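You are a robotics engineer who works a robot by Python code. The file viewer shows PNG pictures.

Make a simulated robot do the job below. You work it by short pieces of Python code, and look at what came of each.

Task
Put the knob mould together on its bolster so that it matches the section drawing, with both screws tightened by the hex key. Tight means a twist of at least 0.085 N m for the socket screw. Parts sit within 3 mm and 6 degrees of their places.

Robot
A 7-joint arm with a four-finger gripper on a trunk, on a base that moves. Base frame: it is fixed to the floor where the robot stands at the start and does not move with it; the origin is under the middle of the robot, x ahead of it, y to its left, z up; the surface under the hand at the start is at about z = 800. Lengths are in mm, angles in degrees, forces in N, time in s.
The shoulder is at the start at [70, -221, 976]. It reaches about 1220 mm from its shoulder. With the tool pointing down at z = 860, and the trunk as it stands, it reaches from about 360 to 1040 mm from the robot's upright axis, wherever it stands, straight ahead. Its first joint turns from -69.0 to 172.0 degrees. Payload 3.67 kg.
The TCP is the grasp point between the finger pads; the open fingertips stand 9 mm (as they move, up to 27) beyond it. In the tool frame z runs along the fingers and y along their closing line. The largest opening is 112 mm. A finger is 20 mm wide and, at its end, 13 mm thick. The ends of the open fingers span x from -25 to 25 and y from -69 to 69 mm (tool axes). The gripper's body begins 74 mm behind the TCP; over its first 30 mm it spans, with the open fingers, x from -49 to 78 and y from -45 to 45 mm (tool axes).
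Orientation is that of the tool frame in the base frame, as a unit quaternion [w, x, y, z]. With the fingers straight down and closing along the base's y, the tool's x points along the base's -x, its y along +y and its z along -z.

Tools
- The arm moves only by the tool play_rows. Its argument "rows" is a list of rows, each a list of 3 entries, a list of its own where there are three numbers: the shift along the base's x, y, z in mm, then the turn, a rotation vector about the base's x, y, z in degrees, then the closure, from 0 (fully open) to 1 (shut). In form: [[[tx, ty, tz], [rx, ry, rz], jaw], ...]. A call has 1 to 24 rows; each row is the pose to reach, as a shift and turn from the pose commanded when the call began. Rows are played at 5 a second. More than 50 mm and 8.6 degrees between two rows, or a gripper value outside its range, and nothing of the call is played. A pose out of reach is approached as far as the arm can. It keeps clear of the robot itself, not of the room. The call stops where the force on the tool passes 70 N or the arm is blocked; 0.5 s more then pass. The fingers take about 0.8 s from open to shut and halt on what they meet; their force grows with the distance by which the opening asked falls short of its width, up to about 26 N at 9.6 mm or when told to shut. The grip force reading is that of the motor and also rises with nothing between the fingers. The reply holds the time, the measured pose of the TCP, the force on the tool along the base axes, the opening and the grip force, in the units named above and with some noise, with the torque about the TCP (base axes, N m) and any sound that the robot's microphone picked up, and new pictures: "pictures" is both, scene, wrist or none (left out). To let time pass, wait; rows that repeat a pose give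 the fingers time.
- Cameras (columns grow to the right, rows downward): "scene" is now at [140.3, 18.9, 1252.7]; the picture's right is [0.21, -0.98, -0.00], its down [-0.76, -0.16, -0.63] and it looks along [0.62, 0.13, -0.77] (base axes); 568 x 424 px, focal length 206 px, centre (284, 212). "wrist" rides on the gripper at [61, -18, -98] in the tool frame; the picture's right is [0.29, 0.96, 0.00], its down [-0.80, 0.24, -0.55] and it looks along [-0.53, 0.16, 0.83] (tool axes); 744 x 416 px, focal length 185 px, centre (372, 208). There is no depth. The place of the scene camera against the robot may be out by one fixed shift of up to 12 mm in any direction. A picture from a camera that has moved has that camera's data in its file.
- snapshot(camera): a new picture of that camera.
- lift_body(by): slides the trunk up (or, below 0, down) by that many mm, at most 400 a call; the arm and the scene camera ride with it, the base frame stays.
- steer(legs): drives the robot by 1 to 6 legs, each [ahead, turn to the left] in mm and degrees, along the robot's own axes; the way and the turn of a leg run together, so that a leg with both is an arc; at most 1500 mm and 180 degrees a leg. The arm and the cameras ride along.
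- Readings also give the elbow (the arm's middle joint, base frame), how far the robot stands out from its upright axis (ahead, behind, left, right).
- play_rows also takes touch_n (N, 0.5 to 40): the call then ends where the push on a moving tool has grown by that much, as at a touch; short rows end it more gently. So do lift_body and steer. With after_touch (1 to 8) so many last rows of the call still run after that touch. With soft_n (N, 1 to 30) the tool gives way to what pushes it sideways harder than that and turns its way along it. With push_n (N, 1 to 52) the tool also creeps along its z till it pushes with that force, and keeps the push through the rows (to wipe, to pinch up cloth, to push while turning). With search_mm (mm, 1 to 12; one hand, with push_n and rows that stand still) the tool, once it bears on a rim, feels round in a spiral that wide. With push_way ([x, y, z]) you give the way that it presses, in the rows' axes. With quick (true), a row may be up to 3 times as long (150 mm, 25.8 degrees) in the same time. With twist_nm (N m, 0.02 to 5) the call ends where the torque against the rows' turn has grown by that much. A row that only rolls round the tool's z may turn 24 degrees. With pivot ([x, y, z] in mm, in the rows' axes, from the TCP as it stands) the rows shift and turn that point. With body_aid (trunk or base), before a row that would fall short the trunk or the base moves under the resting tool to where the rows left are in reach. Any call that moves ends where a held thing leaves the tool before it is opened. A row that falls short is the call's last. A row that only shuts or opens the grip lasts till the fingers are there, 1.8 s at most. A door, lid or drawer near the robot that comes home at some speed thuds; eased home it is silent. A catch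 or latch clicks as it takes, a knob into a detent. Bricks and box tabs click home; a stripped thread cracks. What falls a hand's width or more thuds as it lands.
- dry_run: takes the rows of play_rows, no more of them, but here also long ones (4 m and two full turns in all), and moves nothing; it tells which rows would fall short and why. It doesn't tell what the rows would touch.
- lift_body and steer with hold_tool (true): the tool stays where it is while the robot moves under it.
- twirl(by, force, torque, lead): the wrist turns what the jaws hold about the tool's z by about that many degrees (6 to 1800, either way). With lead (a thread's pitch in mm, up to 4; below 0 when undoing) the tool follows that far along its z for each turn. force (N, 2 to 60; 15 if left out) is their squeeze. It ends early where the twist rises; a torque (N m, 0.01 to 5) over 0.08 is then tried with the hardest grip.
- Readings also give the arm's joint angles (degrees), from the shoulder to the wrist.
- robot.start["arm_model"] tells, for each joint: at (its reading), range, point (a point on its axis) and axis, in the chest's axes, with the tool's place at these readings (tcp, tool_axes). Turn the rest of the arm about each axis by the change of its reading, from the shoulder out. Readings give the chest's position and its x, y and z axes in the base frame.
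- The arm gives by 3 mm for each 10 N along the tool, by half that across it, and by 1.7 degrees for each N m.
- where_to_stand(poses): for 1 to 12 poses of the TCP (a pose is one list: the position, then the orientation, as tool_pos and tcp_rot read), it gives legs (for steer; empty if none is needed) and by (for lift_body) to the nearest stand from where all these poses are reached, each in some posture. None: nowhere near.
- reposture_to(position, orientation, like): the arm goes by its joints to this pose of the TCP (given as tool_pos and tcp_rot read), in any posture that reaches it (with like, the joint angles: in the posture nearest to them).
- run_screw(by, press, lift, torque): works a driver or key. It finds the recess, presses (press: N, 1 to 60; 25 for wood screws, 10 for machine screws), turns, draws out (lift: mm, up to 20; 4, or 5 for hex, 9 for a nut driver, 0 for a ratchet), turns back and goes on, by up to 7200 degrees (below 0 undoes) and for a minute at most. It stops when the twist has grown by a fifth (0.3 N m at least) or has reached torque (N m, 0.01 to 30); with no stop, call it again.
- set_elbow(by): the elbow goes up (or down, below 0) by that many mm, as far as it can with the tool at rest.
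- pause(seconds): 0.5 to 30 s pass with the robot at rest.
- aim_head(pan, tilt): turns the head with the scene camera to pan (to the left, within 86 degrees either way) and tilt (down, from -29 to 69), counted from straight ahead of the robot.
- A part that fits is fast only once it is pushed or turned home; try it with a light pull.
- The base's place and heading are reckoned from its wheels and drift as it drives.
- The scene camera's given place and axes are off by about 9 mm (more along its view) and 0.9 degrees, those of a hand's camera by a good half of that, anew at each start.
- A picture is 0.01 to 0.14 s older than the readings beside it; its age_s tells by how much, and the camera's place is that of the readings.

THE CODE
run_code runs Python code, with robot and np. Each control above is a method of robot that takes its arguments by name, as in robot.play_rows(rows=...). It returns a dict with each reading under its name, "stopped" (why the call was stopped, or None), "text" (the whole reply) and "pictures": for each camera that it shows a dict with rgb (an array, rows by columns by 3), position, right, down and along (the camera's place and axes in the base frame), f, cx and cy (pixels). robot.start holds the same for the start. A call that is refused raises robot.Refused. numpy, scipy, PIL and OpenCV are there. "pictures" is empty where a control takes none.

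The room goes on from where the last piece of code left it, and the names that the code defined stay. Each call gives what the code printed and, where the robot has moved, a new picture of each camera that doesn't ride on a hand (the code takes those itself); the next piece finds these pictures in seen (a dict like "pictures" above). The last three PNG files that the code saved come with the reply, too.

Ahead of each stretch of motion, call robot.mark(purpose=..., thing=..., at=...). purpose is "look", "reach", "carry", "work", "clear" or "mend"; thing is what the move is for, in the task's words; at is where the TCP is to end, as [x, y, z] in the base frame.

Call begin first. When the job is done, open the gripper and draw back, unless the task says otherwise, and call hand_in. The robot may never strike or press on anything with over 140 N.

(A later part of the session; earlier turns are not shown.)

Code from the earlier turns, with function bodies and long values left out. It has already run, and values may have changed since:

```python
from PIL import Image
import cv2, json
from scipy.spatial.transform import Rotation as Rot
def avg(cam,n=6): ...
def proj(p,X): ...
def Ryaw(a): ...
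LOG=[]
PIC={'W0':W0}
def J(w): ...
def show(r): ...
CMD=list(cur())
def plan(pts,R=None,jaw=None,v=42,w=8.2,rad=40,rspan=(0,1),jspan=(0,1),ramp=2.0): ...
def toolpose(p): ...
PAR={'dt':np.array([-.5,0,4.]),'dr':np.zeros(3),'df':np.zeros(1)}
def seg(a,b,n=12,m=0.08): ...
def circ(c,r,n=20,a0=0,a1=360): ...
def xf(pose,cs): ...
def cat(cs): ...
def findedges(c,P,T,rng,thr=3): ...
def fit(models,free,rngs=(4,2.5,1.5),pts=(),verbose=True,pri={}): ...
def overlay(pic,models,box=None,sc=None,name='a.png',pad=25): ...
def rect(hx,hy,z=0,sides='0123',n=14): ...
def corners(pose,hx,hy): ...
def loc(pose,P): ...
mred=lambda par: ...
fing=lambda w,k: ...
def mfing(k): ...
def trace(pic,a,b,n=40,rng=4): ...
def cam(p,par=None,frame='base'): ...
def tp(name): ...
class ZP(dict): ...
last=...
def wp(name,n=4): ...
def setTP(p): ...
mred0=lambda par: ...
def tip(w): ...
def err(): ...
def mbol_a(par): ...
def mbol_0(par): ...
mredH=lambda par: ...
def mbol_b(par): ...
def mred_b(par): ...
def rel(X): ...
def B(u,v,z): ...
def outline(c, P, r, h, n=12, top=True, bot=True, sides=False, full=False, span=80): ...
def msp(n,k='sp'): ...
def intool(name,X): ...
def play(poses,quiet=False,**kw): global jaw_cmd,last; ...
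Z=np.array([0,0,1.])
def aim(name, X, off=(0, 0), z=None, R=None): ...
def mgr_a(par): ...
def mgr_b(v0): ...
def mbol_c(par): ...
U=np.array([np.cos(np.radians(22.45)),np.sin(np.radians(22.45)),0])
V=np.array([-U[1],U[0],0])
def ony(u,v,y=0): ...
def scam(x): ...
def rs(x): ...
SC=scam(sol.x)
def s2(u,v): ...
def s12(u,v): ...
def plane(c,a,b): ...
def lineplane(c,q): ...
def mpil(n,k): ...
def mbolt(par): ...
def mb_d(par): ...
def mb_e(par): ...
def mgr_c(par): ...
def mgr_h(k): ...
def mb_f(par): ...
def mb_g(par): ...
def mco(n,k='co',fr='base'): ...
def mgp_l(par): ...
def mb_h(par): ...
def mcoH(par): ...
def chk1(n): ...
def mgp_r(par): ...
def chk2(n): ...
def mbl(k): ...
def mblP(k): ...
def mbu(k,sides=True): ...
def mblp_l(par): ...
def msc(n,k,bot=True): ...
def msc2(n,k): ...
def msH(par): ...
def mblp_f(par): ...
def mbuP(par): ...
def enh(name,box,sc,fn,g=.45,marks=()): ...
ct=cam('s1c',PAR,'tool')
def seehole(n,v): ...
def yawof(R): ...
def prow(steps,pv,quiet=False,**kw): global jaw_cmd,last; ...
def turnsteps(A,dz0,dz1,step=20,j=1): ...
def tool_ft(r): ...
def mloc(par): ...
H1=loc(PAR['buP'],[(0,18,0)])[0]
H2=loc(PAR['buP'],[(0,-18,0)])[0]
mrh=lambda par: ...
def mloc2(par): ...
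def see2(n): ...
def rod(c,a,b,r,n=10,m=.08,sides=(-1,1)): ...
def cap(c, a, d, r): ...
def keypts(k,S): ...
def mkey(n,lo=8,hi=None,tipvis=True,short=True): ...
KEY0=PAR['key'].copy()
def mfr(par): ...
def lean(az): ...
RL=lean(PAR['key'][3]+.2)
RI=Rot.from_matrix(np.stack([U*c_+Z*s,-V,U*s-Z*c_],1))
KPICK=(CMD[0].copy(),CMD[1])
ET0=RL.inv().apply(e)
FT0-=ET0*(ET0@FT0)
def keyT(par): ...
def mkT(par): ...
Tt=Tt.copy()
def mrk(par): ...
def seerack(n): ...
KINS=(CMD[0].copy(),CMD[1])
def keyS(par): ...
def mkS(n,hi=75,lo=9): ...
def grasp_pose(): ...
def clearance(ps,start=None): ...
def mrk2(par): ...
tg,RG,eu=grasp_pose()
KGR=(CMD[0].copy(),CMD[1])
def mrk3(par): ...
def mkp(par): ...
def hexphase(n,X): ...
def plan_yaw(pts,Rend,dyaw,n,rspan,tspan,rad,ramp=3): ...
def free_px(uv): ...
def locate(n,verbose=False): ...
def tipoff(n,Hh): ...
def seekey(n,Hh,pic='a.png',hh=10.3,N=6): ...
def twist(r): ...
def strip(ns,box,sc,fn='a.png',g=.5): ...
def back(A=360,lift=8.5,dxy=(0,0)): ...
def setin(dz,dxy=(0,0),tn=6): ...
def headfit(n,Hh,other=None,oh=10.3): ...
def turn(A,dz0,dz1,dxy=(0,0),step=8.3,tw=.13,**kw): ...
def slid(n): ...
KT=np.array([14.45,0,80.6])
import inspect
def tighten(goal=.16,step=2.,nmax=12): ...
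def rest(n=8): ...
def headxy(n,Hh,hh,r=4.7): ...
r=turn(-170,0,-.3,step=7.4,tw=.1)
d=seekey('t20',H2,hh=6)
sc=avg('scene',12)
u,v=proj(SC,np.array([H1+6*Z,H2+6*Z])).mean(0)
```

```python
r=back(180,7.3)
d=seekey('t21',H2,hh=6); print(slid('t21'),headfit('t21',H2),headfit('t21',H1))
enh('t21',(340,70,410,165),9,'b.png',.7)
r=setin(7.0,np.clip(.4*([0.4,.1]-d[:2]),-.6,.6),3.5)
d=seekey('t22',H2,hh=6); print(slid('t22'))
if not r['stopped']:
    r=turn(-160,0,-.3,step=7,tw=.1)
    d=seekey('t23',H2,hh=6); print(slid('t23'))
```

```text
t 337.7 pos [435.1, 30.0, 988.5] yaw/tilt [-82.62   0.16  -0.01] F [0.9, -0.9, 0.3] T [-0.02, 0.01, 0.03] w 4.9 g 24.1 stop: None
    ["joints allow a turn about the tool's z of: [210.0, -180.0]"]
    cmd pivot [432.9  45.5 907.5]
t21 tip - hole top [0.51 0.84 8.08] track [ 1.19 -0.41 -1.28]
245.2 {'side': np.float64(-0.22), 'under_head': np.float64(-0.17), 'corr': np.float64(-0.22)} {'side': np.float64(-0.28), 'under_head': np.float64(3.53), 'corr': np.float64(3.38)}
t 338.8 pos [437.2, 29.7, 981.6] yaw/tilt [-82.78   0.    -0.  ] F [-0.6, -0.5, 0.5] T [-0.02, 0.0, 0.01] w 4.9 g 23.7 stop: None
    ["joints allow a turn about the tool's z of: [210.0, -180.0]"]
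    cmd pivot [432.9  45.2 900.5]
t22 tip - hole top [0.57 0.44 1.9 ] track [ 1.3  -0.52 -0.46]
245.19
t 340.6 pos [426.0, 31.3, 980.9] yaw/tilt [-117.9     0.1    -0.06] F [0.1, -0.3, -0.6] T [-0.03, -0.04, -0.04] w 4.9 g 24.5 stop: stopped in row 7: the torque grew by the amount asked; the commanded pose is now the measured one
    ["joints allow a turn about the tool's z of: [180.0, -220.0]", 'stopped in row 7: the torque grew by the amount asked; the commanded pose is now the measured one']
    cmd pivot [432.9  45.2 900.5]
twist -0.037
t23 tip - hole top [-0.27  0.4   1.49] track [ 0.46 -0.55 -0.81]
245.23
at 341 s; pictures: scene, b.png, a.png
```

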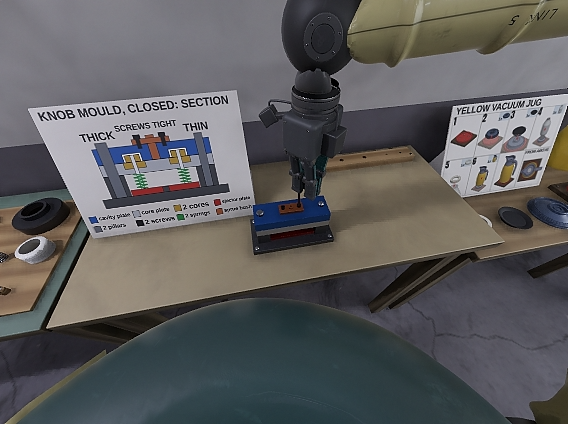

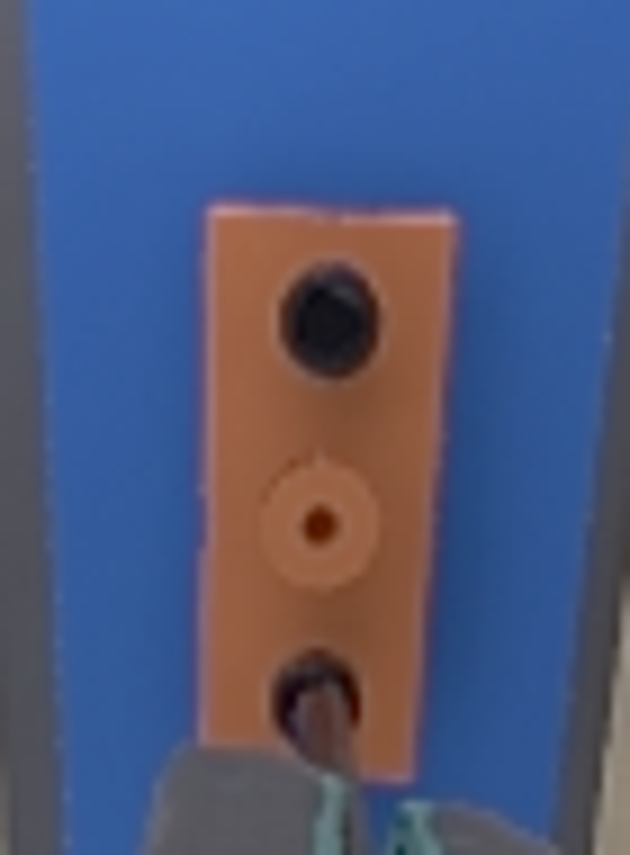

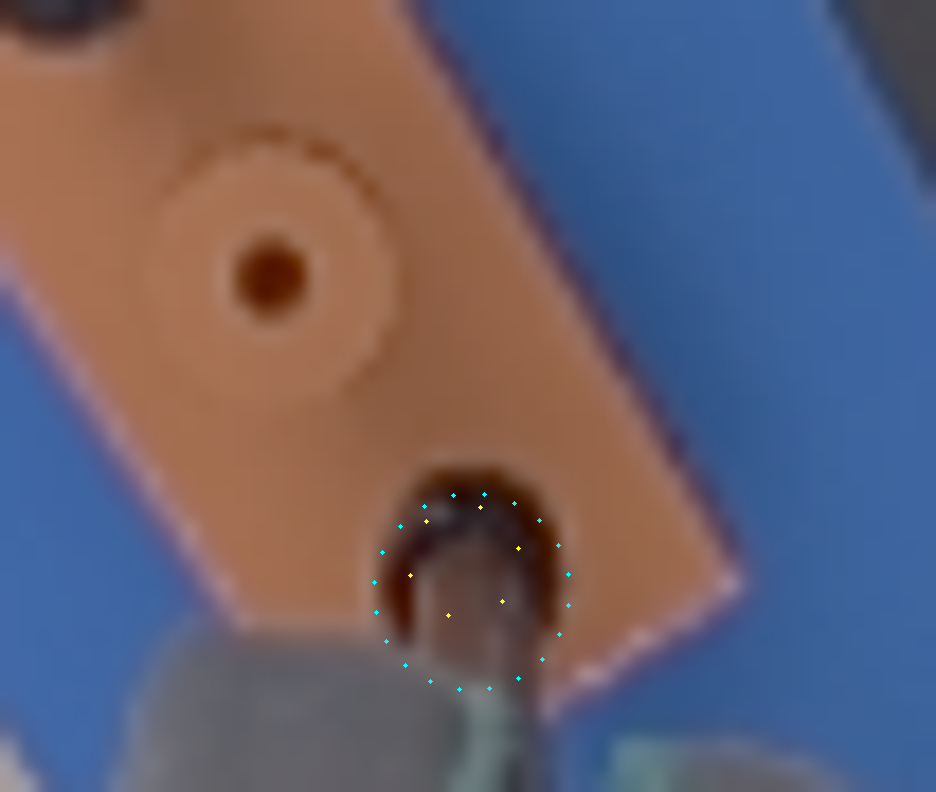

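```python
r=prow([((0,0,0),-a,1) for a in (1.5,3.5,5,6,6.8)],KT); m=rest(2); print(m)
for i in range(6):
    if m[3]>=.135: break
    a=float(np.clip((.155-m[3])/.03,1.5,3.5))
    r=prow([((0,0,0),-a/2,1),((0,0,0),-a,1)],KT,quiet=True); m=rest(2); print(round(yawof(CMD[1]),1),m,r['grip_width'],[l for l in r['text'].split('\n') if 'sound' in l.lower()])
```

```text
t 341.9 pos [424.5, 32.7, 981.7] yaw/tilt [-124.46    0.21    0.15] F [-0.5, -1.1, -0.2] T [-0.03, 0.05, 0.18] w 4.9 g 23.6 stop: None
    ["joints allow a turn about the tool's z of: [170.0, -230.0]"]
    cmd pivot [432.9  45.2 900.5]
(array([-1.05, -1.65,  0.5 ]), array([-0.065,  0.03 ,  0.12 ]), array([0.109, 0.132]), np.float64(0.12))
-126.2 (array([-1.25,  1.1 ,  0.55]), array([0.13 , 0.03 , 0.135]), array([0.11 , 0.112]), np.float64(0.111)) 4.9 []
-127.7 (array([-1.55, -0.35, -2.65]), array([0.035, 0.1  , 0.17 ]), array([0.17 , 0.141]), np.float64(0.156)) 4.9 []
at 346 s; pictures: scene
```

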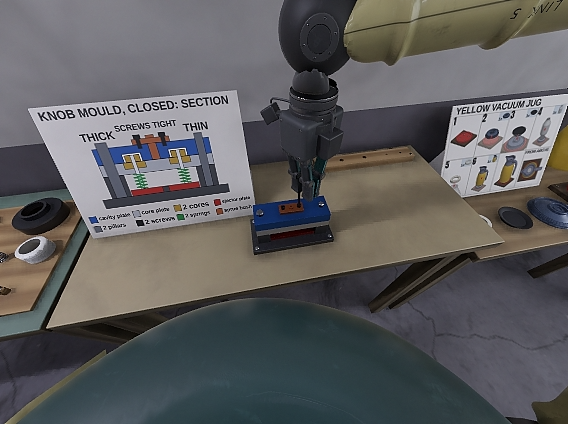

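```python
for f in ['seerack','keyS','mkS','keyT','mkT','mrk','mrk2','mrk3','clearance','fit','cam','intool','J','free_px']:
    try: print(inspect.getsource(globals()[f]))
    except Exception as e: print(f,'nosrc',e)
def rr(R): return R.as_matrix().round(3).T.tolist()
print('KGR',KGR[0],rr(KGR[1]));print('KINS',KINS[0],rr(KINS[1]));print('KPICK',KPICK[0],rr(KPICK[1]))
print(rr(RG),rr(RI),rr(RL),KEY0,Tt)
for k in PAR:
    if k.startswith('k') or k.startswith('rk'): print(k,np.round(PAR[k],2))
print(list(PIC.keys()))
for r_ in LOG:
    if 135<r_['time']<184: print(r_['time'],r_['tool_pos'],r_['wrist_force'],r_['grip_width'],r_['joint angles'],(r_['stopped'] or '')[:30])
print(last['text'])
```

```text
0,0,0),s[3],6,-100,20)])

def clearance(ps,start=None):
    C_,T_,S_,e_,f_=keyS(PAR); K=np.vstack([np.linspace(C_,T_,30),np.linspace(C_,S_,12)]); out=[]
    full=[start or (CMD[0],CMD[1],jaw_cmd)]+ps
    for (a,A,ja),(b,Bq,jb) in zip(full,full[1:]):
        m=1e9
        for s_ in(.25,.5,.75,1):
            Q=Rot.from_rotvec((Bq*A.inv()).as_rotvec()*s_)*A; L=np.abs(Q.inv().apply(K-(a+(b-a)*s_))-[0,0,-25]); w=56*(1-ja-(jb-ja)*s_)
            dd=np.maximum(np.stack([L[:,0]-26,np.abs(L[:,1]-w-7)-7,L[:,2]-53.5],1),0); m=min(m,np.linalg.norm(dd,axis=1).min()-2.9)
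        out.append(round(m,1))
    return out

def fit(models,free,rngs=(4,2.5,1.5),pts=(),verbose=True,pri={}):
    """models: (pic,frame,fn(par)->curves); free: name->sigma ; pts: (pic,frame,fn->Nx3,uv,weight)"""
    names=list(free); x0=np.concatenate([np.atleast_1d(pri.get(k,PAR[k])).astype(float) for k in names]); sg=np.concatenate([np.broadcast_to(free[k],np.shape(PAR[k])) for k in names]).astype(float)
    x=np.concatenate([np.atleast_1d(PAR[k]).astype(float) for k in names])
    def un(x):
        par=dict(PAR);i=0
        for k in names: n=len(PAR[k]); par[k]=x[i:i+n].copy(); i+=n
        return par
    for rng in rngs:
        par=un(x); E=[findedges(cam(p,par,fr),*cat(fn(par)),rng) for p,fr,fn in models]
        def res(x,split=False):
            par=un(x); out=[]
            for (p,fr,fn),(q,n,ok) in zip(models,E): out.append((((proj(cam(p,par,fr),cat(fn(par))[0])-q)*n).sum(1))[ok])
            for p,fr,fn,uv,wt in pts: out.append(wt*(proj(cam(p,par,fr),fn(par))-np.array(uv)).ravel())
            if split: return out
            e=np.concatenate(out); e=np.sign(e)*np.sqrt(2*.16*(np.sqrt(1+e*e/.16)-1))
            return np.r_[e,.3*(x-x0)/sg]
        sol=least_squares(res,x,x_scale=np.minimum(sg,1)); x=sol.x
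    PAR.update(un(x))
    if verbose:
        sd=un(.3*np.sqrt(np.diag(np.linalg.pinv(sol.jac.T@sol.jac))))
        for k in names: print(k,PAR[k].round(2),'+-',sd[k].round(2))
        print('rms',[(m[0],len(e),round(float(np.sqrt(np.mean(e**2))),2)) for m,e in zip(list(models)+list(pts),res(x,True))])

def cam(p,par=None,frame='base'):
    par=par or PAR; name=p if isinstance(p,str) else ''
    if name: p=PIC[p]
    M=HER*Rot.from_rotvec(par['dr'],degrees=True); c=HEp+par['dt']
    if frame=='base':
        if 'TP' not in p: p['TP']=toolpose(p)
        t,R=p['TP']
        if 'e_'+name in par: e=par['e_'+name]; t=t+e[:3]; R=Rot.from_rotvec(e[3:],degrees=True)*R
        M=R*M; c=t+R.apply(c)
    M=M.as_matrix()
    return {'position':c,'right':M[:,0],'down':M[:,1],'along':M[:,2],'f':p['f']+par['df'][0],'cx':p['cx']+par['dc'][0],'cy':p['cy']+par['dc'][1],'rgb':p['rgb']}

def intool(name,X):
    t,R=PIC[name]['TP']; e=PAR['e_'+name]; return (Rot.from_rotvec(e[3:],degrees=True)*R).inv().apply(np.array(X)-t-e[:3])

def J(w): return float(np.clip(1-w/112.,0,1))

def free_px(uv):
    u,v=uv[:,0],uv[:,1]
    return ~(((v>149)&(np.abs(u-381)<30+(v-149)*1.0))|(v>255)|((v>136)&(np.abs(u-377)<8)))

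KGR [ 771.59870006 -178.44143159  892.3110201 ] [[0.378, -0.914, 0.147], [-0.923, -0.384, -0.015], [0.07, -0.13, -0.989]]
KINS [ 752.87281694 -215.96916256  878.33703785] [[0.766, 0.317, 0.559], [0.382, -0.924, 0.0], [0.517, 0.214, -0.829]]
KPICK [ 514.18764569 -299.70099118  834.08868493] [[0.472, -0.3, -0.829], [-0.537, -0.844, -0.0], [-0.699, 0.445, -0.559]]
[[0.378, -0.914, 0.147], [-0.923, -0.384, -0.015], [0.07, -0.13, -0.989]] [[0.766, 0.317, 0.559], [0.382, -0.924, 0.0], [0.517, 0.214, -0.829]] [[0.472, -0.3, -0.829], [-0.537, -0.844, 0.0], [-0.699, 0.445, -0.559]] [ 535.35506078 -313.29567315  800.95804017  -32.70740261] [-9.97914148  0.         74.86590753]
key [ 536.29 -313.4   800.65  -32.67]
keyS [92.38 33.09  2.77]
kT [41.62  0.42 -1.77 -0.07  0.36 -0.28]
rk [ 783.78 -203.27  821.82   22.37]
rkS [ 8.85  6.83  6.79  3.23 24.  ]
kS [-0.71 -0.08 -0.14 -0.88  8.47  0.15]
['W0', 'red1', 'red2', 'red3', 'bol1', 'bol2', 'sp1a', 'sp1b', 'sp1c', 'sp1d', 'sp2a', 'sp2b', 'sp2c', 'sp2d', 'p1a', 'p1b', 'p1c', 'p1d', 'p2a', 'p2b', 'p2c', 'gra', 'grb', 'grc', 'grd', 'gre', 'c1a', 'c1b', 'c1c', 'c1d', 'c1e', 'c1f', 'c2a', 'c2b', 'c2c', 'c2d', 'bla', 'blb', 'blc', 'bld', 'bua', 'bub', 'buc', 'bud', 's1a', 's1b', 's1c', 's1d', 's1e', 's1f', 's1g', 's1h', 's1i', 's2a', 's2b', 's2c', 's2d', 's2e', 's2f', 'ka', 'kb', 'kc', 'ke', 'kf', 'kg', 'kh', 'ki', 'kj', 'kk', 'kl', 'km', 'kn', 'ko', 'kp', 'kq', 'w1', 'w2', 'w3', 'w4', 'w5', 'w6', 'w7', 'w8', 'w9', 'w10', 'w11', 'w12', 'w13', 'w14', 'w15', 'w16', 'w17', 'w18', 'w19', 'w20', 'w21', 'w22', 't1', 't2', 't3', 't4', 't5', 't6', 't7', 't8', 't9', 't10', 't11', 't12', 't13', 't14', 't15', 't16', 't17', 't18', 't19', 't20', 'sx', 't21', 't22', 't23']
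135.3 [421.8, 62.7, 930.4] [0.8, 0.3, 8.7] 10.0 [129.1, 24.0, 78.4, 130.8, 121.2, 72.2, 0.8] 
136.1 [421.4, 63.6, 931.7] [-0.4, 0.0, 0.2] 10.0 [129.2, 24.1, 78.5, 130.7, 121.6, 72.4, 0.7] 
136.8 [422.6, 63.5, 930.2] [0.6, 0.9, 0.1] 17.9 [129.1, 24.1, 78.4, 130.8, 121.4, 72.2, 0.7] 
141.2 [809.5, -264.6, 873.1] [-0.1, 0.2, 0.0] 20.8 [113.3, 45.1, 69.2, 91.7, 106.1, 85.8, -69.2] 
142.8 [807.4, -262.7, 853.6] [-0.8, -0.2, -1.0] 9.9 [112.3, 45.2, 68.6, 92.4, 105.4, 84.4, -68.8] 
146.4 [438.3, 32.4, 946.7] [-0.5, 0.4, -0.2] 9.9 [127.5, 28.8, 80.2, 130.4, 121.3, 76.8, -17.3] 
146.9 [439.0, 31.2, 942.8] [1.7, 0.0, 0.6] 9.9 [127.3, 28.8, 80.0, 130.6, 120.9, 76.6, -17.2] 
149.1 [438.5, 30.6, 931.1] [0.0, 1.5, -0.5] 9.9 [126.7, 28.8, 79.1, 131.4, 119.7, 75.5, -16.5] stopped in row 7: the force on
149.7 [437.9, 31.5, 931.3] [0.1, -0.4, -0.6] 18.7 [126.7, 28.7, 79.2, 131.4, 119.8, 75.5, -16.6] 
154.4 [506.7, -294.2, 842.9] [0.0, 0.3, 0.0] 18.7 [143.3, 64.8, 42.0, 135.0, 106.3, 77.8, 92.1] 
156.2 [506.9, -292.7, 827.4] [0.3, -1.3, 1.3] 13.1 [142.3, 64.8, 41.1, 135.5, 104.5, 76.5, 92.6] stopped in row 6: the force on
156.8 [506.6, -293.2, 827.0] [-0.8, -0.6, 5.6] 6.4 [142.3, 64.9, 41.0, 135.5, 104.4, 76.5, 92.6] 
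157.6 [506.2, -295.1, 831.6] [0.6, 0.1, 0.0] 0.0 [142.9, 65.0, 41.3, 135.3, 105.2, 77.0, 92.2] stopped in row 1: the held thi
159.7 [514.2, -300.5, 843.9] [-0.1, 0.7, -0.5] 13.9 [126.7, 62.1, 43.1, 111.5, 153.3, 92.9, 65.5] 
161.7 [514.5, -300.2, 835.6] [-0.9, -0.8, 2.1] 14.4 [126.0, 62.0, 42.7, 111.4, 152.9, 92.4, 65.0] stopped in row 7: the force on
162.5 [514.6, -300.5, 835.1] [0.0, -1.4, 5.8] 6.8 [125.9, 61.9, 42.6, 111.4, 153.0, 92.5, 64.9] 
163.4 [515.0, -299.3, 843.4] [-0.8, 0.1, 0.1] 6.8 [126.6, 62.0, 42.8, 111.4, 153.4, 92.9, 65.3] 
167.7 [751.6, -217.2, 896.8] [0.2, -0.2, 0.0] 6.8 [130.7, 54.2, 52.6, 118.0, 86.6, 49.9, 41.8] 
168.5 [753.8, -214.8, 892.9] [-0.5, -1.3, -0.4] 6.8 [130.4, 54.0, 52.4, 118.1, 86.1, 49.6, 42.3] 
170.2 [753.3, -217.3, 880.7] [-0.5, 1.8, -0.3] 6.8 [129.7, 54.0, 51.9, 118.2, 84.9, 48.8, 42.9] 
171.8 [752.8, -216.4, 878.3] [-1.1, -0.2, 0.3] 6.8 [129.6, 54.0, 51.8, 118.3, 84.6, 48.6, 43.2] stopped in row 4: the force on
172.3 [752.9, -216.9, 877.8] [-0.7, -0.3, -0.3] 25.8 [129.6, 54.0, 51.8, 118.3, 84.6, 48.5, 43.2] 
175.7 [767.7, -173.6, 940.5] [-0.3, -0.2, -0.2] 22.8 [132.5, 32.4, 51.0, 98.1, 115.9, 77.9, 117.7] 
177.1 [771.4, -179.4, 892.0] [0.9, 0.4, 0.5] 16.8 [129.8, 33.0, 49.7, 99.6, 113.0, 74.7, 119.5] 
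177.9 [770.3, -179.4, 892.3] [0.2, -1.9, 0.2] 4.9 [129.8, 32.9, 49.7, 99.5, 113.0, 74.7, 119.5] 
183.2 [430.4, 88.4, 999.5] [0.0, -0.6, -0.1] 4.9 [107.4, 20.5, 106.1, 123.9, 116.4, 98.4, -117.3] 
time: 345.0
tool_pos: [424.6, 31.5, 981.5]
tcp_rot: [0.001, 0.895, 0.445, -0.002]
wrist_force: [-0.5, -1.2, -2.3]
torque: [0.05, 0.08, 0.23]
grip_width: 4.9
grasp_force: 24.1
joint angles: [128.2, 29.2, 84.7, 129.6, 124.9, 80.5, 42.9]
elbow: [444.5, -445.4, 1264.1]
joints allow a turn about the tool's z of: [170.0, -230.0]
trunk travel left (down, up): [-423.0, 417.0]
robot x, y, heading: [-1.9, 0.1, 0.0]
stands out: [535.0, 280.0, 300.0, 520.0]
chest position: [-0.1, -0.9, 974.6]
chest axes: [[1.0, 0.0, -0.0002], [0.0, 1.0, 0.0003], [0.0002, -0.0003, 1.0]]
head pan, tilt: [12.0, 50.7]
at 346 s; pictures: none, as the robot has not moved
```

```python
ims=[]
for n in ['kg','ki','kj','kl','kn','ko','kp','kq','w1']:
    print(n,PIC[n]['RD'][0],PIC[n]['w'],PAR['e_'+n].round(2))
    im=(255*(PIC[n]['rgb']/255.)**.7).astype(np.uint8)
    im=np.array(Image.fromarray(im).crop((280,100,480,280)).resize((400,360),Image.BICUBIC)); cv2.putText(im,n,(5,20),0,.7,(255,255,0),2); ims.append(im)
Image.fromarray(np.vstack([np.hstack(ims[i:i+3]) for i in (0,3,6)])).save('a.png')
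```

```text
kg [ 514.5 -300.2  835.6] 14.4 [ 1.3  -0.71 -0.86 -0.02  0.02 -0.01]
ki [ 515.  -299.3  843.4] 6.8 [0. 0. 0. 0. 0. 0.]
kj [ 751.6 -217.2  896.8] 6.8 [-0.09 -0.15 -0.07 -0.11 -0.04  0.01]
kl [ 753.3 -217.3  880.7] 6.8 [-0.87  0.09 -0.54 -0.14 -0.05 -0.01]
kn [ 752.9 -216.9  877.8] 25.8 [-0.58  0.21 -0.86  0.11 -0.06  0.01]
ko [ 767.7 -173.6  940.5] 22.8 [ 0.51  0.33 -0.85 -0.08  0.06  0.18]
kp [ 771.4 -179.4  892. ] 16.8 [-0.44  0.04 -0.29  0.04 -0.03  0.01]
kq [ 770.3 -179.4  892.3] 4.9 [0. 0. 0. 0. 0. 0.]
w1 [430.4  88.4 999.5] 4.9 [ 0.75  0.47 -0.07 -0.07 -0.02  0.09]
at 346 s; pictures: a.png
```

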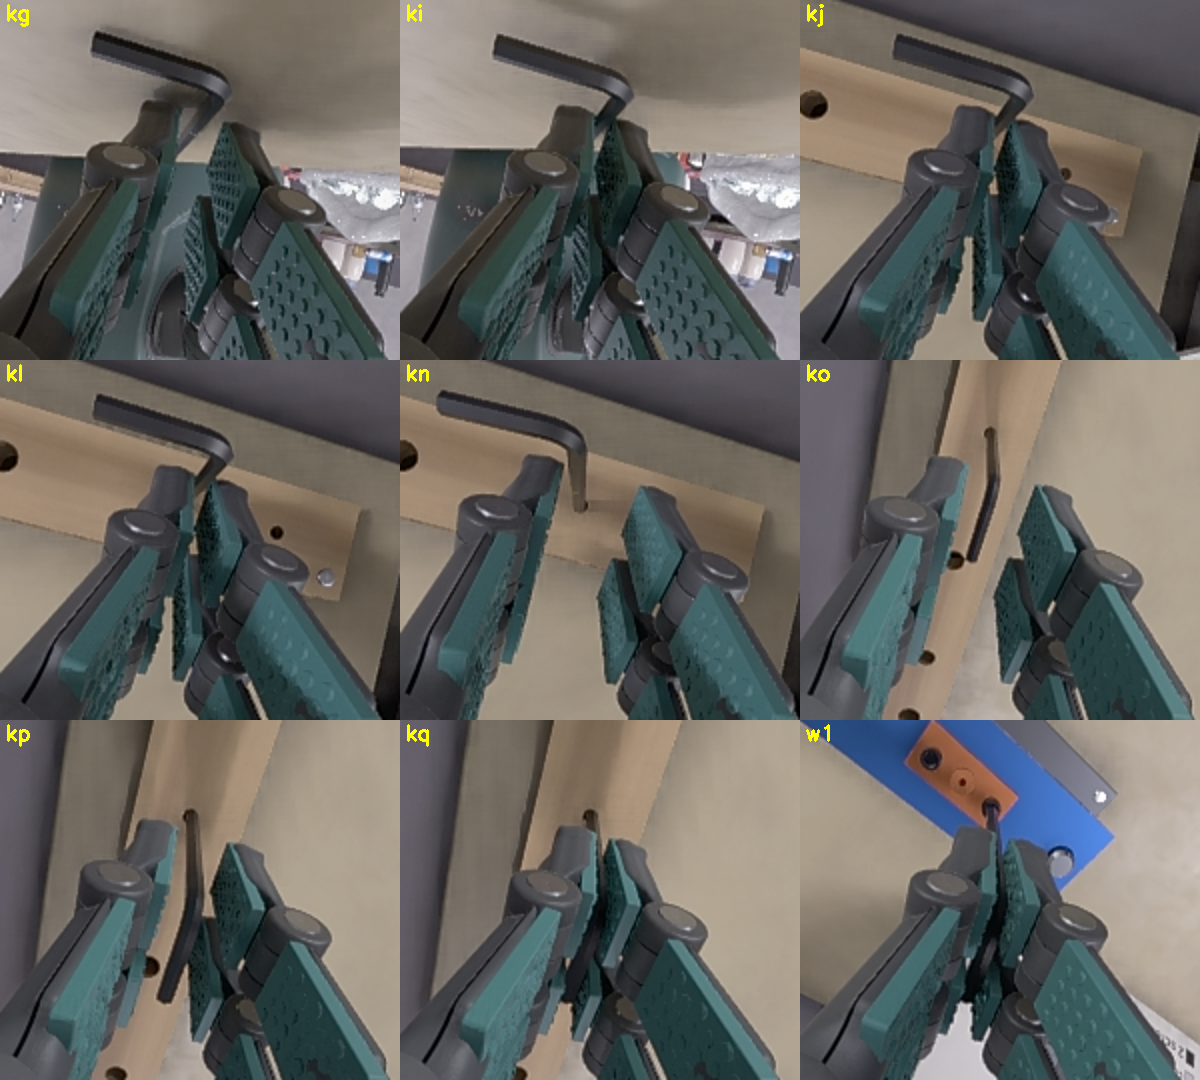

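```python
KT[2]=80.1
p0,R0=CMD[0].copy(),CMD[1]; pv=p0+R0.apply(KT)
pre=[]
for z,a in [(0,3),(1,5.5),(3.5,6),(8,6)]:
    Q=Rot.from_euler('z',a,degrees=True)*R0; pre.append((pv+z*Z-Q.apply(KT),Q,1))
RK=PAR['rk'][:3].copy()
RV=Rot.from_rotvec(-U*3,degrees=True)*Ryaw(112.4); print(RV.apply(-Z)@V, rr(RV))
t=RK+6*Z-RV.apply(KT)
CMD[:]=[pre[-1][0],pre[-1][1]]
ps=pre+plan([pre[-1][0]+30*Z,pre[-1][0]+(t-pre[-1][0])*[.45,.45,0]+26*Z,t+32*Z,t],RV,1.0,v=40,rad=[22,120,24],rspan=(.03,.93),ramp=2.5)
CMD[:]=[p0,R0]
print(len(ps))
for P,Q,j in ps: print(rel(P+Q.apply(KT)).round(0),round(yawof(Q)))
rows=[[[float(x) for x in P-p0],[float(x) for x in (Q*R0.inv()).as_rotvec(degrees=True)],1.0] for P,Q,j in ps]
print(robot.dry_run(rows=rows[:24])['text'])
```

```text
0.052335956242943835 [[0.381, -0.923, 0.052], [-0.925, -0.381, -0.0], [0.02, -0.048, -0.999]]
24
[ -0. -16. 901.] -125
[ -0. -16. 902.] -122
[ -0. -16. 904.] -122
[ -0. -16. 909.] -122
[ -0. -16. 916.] -122
[  3. -21. 933.] -125
[ 19. -43. 938.] -133
[ 35. -66. 938.] -140
[ 51. -89. 937.] -148
[  66. -113.  937.] -156
[  81. -136.  935.] -163
[  96. -159.  932.] -171
[ 111. -182.  928.] -179
[ 125. -205.  922.] 173
[ 138. -228.  916.] 166
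[ 152. -250.  910.] 158
[ 164. -272.  902.] 150
[ 177. -293.  894.] 143
[ 190. -314.  886.] 135
[ 202. -335.  878.] 127
[ 214. -356.  870.] 119
[ 225. -375.  857.] 112
[ 229. -380.  835.] 112
[ 229. -380.  828.] 112
every row is in reach
at 346 s; pictures: scene
```

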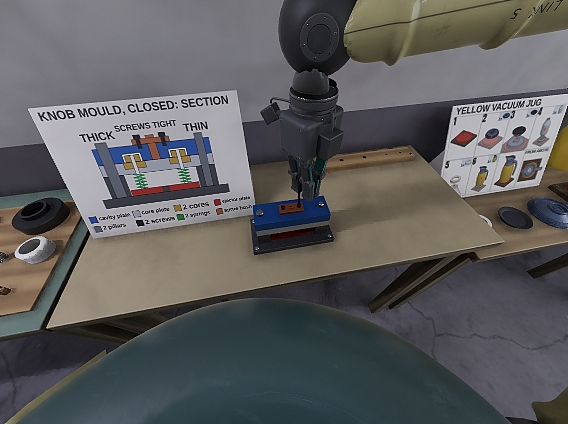

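```python
robot.mark(purpose="carry",thing="hex key",at=[float(x) for x in t])
r=play(ps)
def mrk4(par):
    s=par['rkS']; return xf(par['rk'],[circ((0,-50,0),s[3],12)])
wp('r1',6); fit([('r1','base',mrk3)],{'e_r1':[.8,.8,.8,.1,.1,.1]},rngs=(3,2,1.2))
o=intool('r1',RK); d=CMD[1].apply(o-KT); print('hole - tip: u,v,z',(d@U).round(2),(d@V).round(2),d[2].round(2),slid('r1'))
c=cam('r1'); enh('r1',(345,65,410,160),10,'a.png',.7,[(proj(c,circ(RK,3.23,12)[0]),(0,255,255)),(proj(c,cat(mrk4(PAR))[0]),(0,255,255)),(proj(ct,circ(KT,2.89,6)[0]),(255,255,0))])
Image.fromarray(PIC['r1']['rgb']).save('b.png')
```

```text
t 351.2 pos [776.2, -186.8, 909.0] yaw/tilt [112.81  -1.53  -2.67] F [0.1, 0.0, -0.7] T [0.0, 0.01, 0.0] w 4.9 g 24.6 stop: None
    ["joints allow a turn about the tool's z of: [90.0, -290.0]"]
    cmd [ 776.7 -186.1  907.1]
e_r1 [-0.21 -0.21 -0.52  0.    0.01  0.02] +- [0.19 0.18 0.55 0.1  0.1  0.09]
rms [('r1', 18, 0.17)]
hole - tip: u,v,z -0.16 1.29 -6.81 245.24
at 351 s; pictures: scene, a.png, b.png
```

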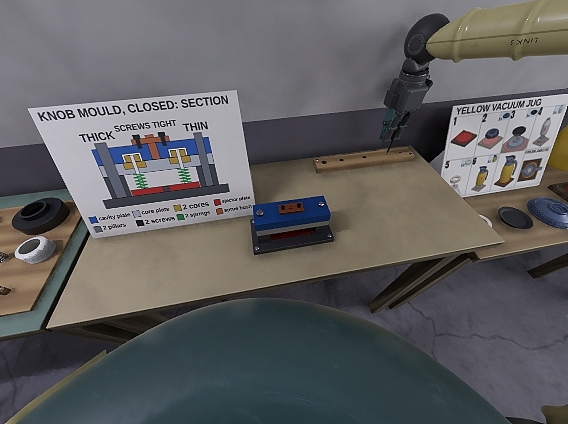

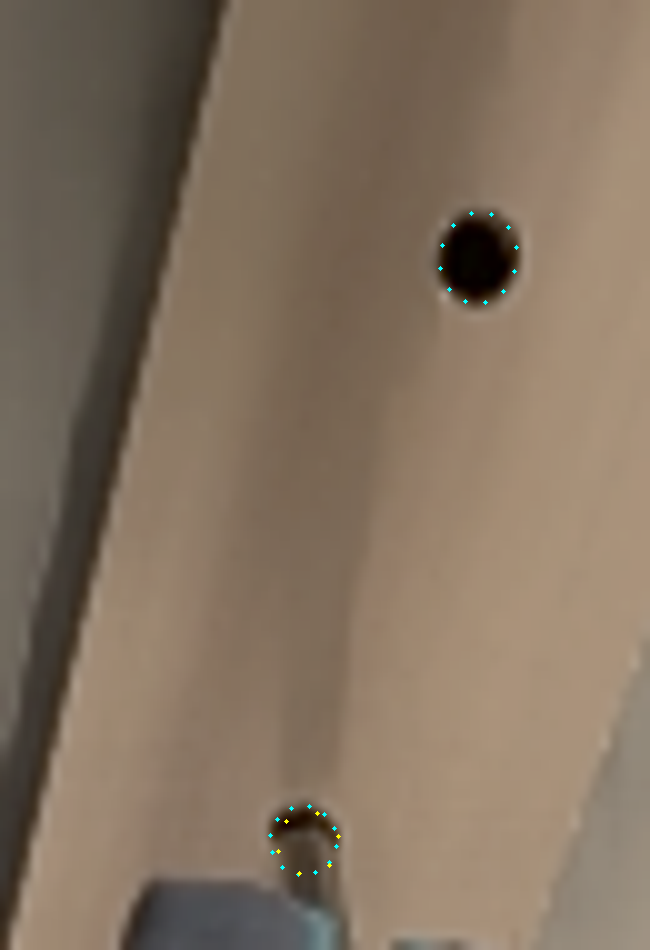

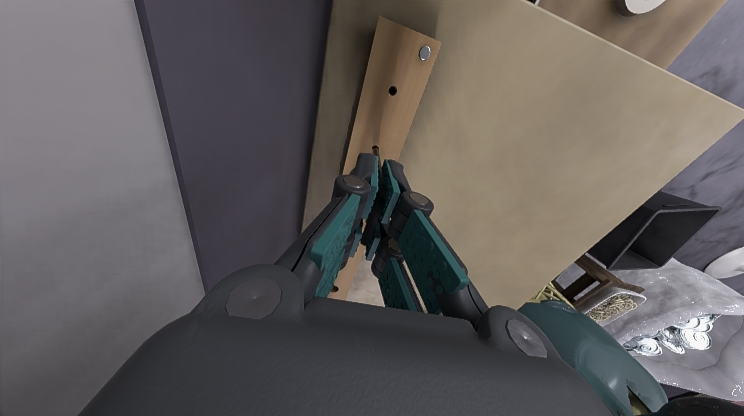

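```python
p0=CMD[0].copy(); off=-.1*U+.6*V; ax=RV.apply(Z)
robot.mark(purpose="carry",thing="hex key",at=[float(x) for x in p0+off-16.5*Z])
ps=[(p0+off-z*Z-max(0,z-6.5)*.025*V,RV,1) for z in (2.5,4.5,6.2,8,10.5,13,15,16.5)]
r=play(ps,touch_n=3)
def seer(n):
    wp(n,6); fit([(n,'base',mrk4)],{'e_'+n:[.8,.8,.5,.1,.1,.1]},rngs=(3,2,1.2),verbose=False)
    o=intool(n,RK); d=CMD[1].apply(o-KT); print('hole - tip: u,v,z',(d@U).round(2),(d@V).round(2),d[2].round(2),slid(n))
    c=cam(n); enh(n,(345,65,410,160),10,'a.png',.7,[(proj(c,circ(RK,3.23,12)[0]),(0,255,255)),(proj(c,cat(mrk4(PAR))[0]),(0,255,255)),(proj(ct,circ(KT,2.89,6)[0]),(255,255,0))]); return d
d=seer('r2')
```

```text
t 353.6 pos [776.4, -187.1, 890.5] yaw/tilt [112.91  -1.34  -2.54] F [0.6, 0.7, -0.2] T [-0.03, -0.01, 0.02] w 4.9 g 23.8 stop: stopped in row 8: the force on the tool changed by as much as was asked; the commanded pose now lies on the row's line, as far along as the tool got
    ["joints allow a turn about the tool's z of: [80.0, -290.0]", "stopped in row 8: the force on the tool changed by as much as was asked; the commanded pose now lies on the row's line, as far along as the tool got"]
    cmd [ 776.5 -185.8  890.5]
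hole - tip: u,v,z -0.5 0.44 10.93 245.21
at 354 s; pictures: scene, a.png
```

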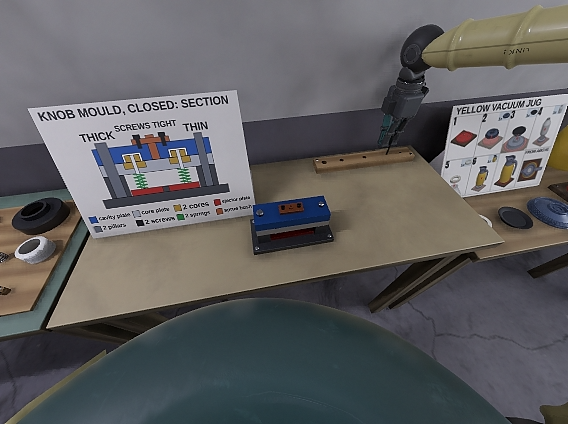

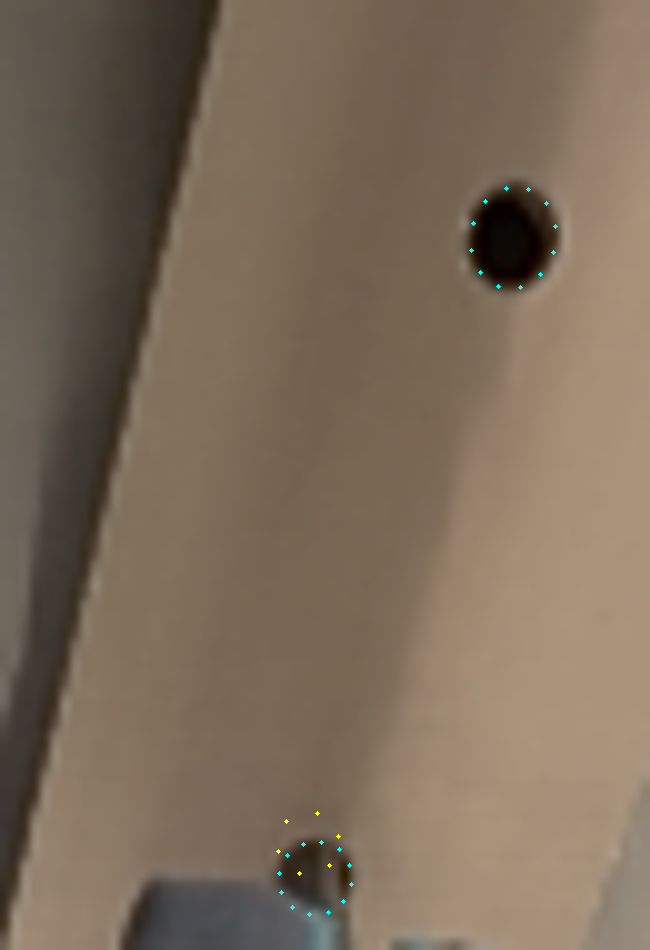

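```python
robot.mark(purpose="clear",thing="hex key",at=[float(x) for x in CMD[0]])
r=play([(CMD[0].copy(),RV,J(20))])
wp('r3',6); fit([('r3','base',mrk3)],{'e_r3':[.8,.8,.5,.1,.1,.1]},rngs=(3,2,1.2),verbose=False)
KS_old=PAR['kS'].copy()
M=[mkS('r3')]; fit(M,{'kS':[.5,.5,.3,3,3,6]},rngs=(5,3,2,1.2)); overlay('r3',M,box=(300,110,460,280),sc=5)
```

```text
t 354.4 pos [776.5, -187.0, 890.8] yaw/tilt [112.4   -1.49  -2.51] F [0.6, 1.1, -0.1] T [0.01, 0.0, -0.03] w 20.2 g 0.1 stop: None
    ['mean force: [0.09, 0.19, 0.28]', "joints allow a turn about the tool's z of: [80.0, -290.0]"]
    cmd [ 776.5 -185.8  890.5]
kS [-0.31  0.16 -0.3  -0.9   9.28  1.14] +- [0.27 0.35 0.26 0.17 0.57 0.27]
rms [('r3', 39, 0.18)]
at 354 s; pictures: scene, a.png
```

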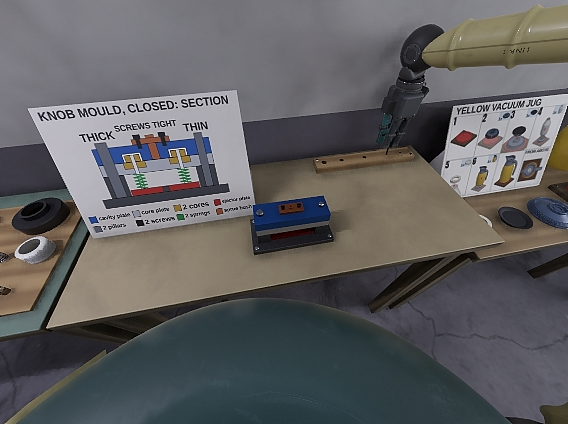

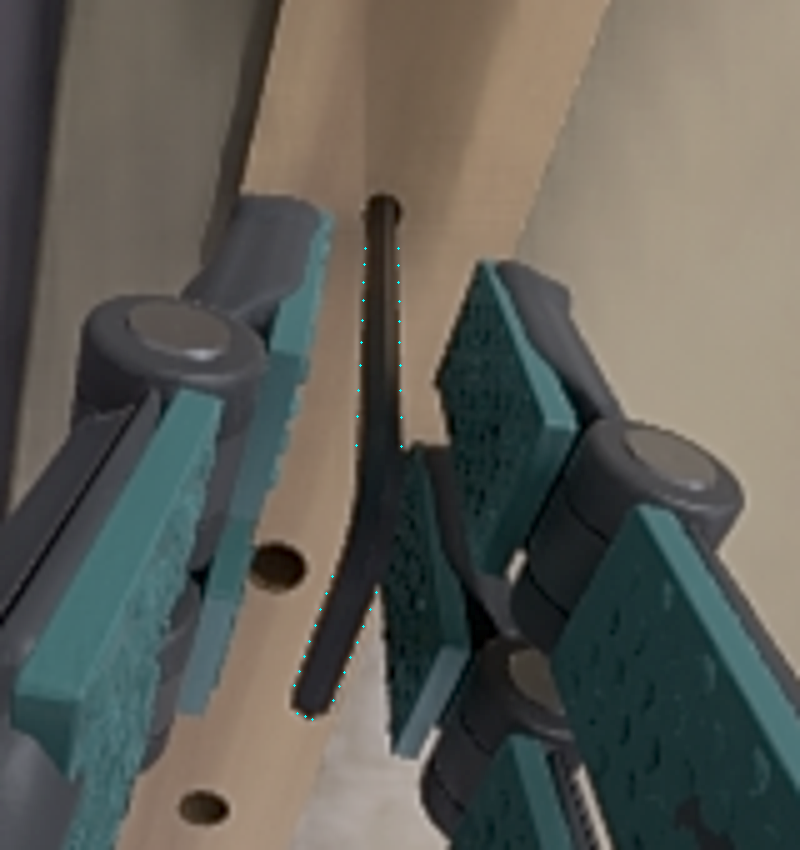

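```python
PAR['kS'][4]=8.8
C_,T_,S_,e_,f_=keyS(PAR); nT=np.cross(ET0,FT0); nT=nT*np.sign(nT[0]); print(ET0,FT0,nT)
RP=Rot.align_vectors([e_,f_],[ET0,FT0])[0]; CT=np.array([41.62,0,-1.77])-2.2*nT
tp=C_-RP.apply(CT); print(tp,rr(RP),rel(tp),rel(CMD[0]))
BOX=np.array([[x,y,z] for x in(40,95) for y in(-50,15) for z in(-125,-85)]+[[x,y,z] for x in(-49,78) for y in(-45,45) for z in(-104,-74)])
def wall(ps): return [round(302-max(rel(X)[0] for X in P+Q.apply(np.vstack([BOX,[[sx*26,sy*(56*(1-j)+20),0] for sx in(-1,1) for sy in(-1,1)]])))) for P,Q,j in ps]
p0=CMD[0].copy(); R0=CMD[1]; rv=(RP*R0.inv()).as_rotvec(degrees=True); print(np.linalg.norm(rv))
def swing(wmax,bu,bv,bz,n=16,lag=1,wend=18):
    ps=[]; k=np.arange(n-lag)+.5; sp=np.minimum(1,np.minimum(k,n-lag-k)/2.5); fr=np.r_[np.zeros(lag),np.cumsum(sp)/sp.sum()]
    for i in range(n):
        s=(i+1)/n; g=s*s*(3-2*s)*.5+s*.5; b=np.sin(np.pi*g)
        w=np.interp(s,[0,.2,.62,1],[20,wmax,wmax,wend])
        ps.append((p0+(tp-p0)*g+b*(bu*U+bv*V+bz*Z),Rot.from_rotvec(rv*fr[i],degrees=True)*R0,J(w)))
    return ps
res=[]
for wmax in(40,50,60):
  for bu in(-4,-10,-16):
    for bv in(0,8,16,24):
        ps=swing(wmax,bu,bv,0); cl=clearance(ps); res.append((min(cl[1:-2]),min(wall(ps)),wmax,bu,bv))
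res.sort(reverse=True); print(res[:14]); print(wall([(p0,R0,J(20))]))
```

```text
[ 0.5591895   0.00349065 -0.82903252] [ 0.00195194 -0.99998782 -0.00289386] [ 0.82903252 -0.          0.5591895 ]
[ 750.27290868 -207.27215721  877.43931614] [[0.718, 0.409, 0.563], [0.393, -0.906, 0.157], [0.574, 0.109, -0.812]] [ 196.63727549 -370.77931225  877.43931614] [ 229.04586684 -360.90873167  890.46973975]
97.95689107324375
[(np.float64(-2.8), 25, 60, -16, 24), (np.float64(-2.9), 25, 60, -16, 16), (np.float64(-2.9), 25, 60, -16, 8), (np.float64(-2.9), 25, 60, -16, 0), (np.float64(-2.9), 25, 50, -16, 24), (np.float64(-2.9), 25, 50, -16, 16), (np.float64(-2.9), 25, 50, -16, 8), (np.float64(-2.9), 25, 50, -16, 0), (np.float64(-2.9), 25, 40, -16, 24), (np.float64(-2.9), 25, 40, -16, 16), (np.float64(-2.9), 25, 40, -16, 8), (np.float64(-2.9), 25, 40, -16, 0), (np.float64(-2.9), 20, 60, -10, 24), (np.float64(-2.9), 20, 60, -10, 16)]
[23]
at 354 s; pictures: none, as the robot has not moved
```

```python
from scipy.optimize import differential_evolution
Kp=np.vstack([np.linspace(C_,T_,24),np.linspace(C_,S_,10)])
def curve(x,s):
    c1=p0+x[0]*U+x[1]*V+x[2]*Z; c2=tp+x[3]*U+x[4]*V+x[5]*Z; g=(s*s*(3-2*s)*.5+s*.5)[:,None]
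    P=(1-g)**3*p0+3*g*(1-g)**2*c1+3*g*g*(1-g)*c2+g**3*tp
    f=np.clip((s-x[6])/(x[7]-x[6]),0,1); f=f*f*(3-2*f)*.4+f*.6
    return P,Rot.from_rotvec(rv*f[:,None],degrees=True)*R0,np.interp(s,[0,.2,x[9],1],[20,x[8],x[8],20])
ss=np.linspace(0,1,50); u0=B(0,0,0)@U
def ev(x):
    P,Q,w=curve(x,ss); Mx=Q.as_matrix(); L=np.abs(np.einsum('nji,nkj->nki',Mx,Kp[None]-P[:,None])-[0,0,-25])
    dd=np.maximum(np.stack([L[...,0]-26,np.abs(L[...,1]-w[:,None]/2-10)-10,L[...,2]-53.5],-1),0); cl=np.linalg.norm(dd,axis=-1).min(1)-2.9
    X=P[:,None]+np.einsum('nij,kj->nki',Mx,BOX); wl=302-((X@U).max(1)-u0)
    wl=np.minimum(wl,302-(P@U-u0+np.abs(Mx[:,:,1]@U)*(w/2+24)+np.abs(Mx[:,:,0]@U)*26))
    return cl,wl,np.linalg.norm(np.diff(P,axis=0),axis=1).sum()
def cost(x):
    cl,wl,L=ev(x); return L+.3*x[8]+8*np.maximum(0,np.minimum(8,5+20*np.minimum(ss,1-ss))-cl).sum()+8*np.maximum(0,19-wl).sum()+40*(1-(x[7]-x[6]))
sol=differential_evolution(cost,[(-60,10),(-70,70),(-5,80),(-70,10),(-70,70),(-10,80),(0,.45),(.6,1),(24,80),(.5,.8)],seed=1,maxiter=120,popsize=14,polish=False)
cl,wl,L=ev(sol.x); print(sol.x.round(2),L,cl.round(0),wl.round(0))
```

```text
[-36.58  19.44  -2.6    9.44  22.84  -0.47   0.01   0.88  78.03   0.8 ] 53.76558652858368 [ 5.  9. 12. 13. 14. 15. 15. 16. 17. 18. 19. 17. 16. 14. 13. 12. 11. 10.  9.  9.  9.  8.  8.  8.  8.  8.  8.  8.  8.  8.  9.  9.  9.  9.  9.  9.  9.
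 10. 10. 11.  9.  8.  8.  9.  9. 10. 10. 10.  9.  7.] [23. 23. 23. 23. 22. 22. 21. 21. 20. 20. 19. 20. 19. 19. 19. 20. 20. 20. 21. 21. 22. 23. 24. 26. 27. 29. 31. 33. 35. 37. 39. 42. 44. 47. 50. 53. 56.
 58. 61. 64. 67. 70. 72. 74. 74. 74. 75. 75. 75. 76.]
at 354 s; pictures: none, as the robot has not moved
```

```python
x=sol.x.copy(); x[8]=80; x[0]=-39; x[6]=.04; x[7]=.88
P,Q,w=curve(x,np.arange(1,19)/18); ps=[(P[i],Q[i],J(w[i])) for i in range(18)]
print(max(np.linalg.norm((b[1]*a[1].inv()).as_rotvec(degrees=True)) for a,b in zip(ps,ps[1:])),clearance(ps))
robot.mark(purpose="reach",thing="hex key",at=[float(v) for v in tp])
r=play(ps,touch_n=8)
wp('r4',6); fit([('r4','base',mrk)],{'e_r4':[.8,.8,.8,.1,.1,.1]},rngs=(3,2,1.2),verbose=False)
M=[mkS('r3'),mkS('r4')]; fit(M,{'kS':[.5,.5,.3,3,3,6]},rngs=(5,3,2,1.2)); overlay('r4',M,box=(280,100,460,250),sc=5)
C_,T_,S_,e_,f_=keyS(PAR); print(intool('r4',[C_,T_,S_]).round(1),CT,CT-ET0*92.4)
```

```text
7.76539687726446 [np.float64(8.1), np.float64(14.0), np.float64(16.5), np.float64(18.1), np.float64(13.8), np.float64(10.8), np.float64(9.0), np.float64(8.2), np.float64(8.1), np.float64(8.2), np.float64(8.6), np.float64(9.0), np.float64(9.4), np.float64(10.0), np.float64(8.8), np.float64(8.0), np.float64(9.3), np.float64(7.0)]
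t 358.4 pos [749.8, -207.2, 877.5] yaw/tilt [-150.77  -35.01    7.92] F [0.1, 0.1, 0.2] T [0.02, 0.02, -0.02] w 20.2 g 0.2 stop: None
    ["joints allow a turn about the tool's z of: [130.0, -360.0]"]
    cmd [ 750.3 -207.3  877.4]
kS [-0.57  0.55  0.75 -0.49  7.97  1.14] +- [0.17 0.13 0.11 0.13 0.13 0.19]
rms [('r3', 39, 0.36), ('r4', 39, 0.41)]
[[ 41.6   1.6  -5.6]
 [-10.6  -0.3  70.6]
 [ 42.2 -31.5  -6. ]] [39.79612845  0.         -3.00021689] [-11.87298104  -0.32253619  73.60238812]
at 358 s; pictures: scene, a.png
```

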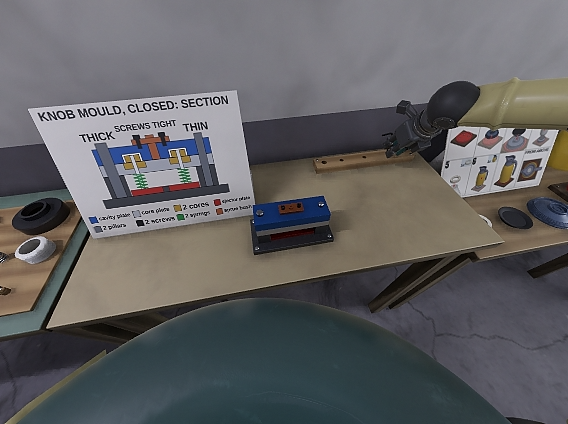

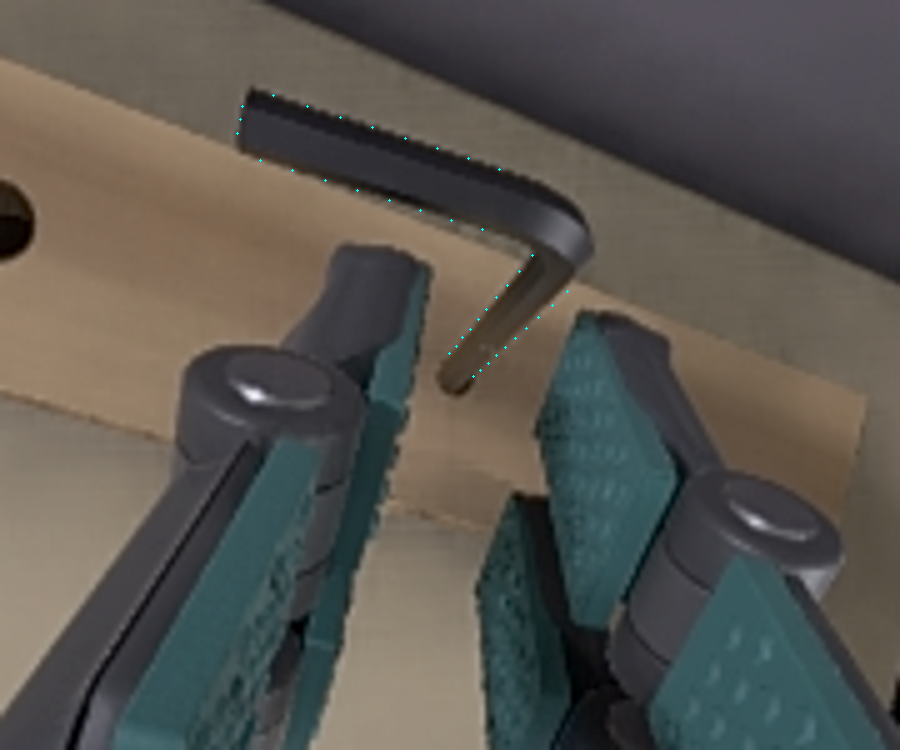

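```python
p1=CMD[0]+RP.apply([0,1.0,0])
r=play([(p1,RP,J(12)),(p1,RP,1.0)])
wp('r5',6); PAR['kT']=np.r_[41.6,0.4,-5.6,0,0,0]; M=[('r5','tool',mkT)]; fit(M,{'kT':[1,.5,1,1.5,1.5,3]},rngs=(5,3,2,1.2)); overlay('r5',M,box=(280,100,460,250),sc=5)
print([a.round(2) for a in keyT(PAR)])
```

```text
t 359.0 pos [752.2, -207.7, 877.4] yaw/tilt [-150.73  -34.98    8.05] F [-1.1, 0.9, 0.6] T [0.04, 0.03, 0.03] w 6.7 g 25.5 stop: None
    ["joints allow a turn about the tool's z of: [130.0, -360.0]"]
    cmd [ 750.7 -208.2  877.6]
kT [41.24  0.89 -4.2  -0.86  1.28  0.52] +- [0.14 0.12 0.45 0.8  1.25 0.31]
rms [('r5', 31, 0.41)]
[array([41.24,  0.89, -4.2 ]), array([-8.7 ,  1.27, 73.52]), array([ 41.61, -32.19,  -3.8 ]), array([ 0.54, -0.  , -0.84]), array([ 0.01, -1.  ,  0.01])]
at 359 s; pictures: scene, a.png
```

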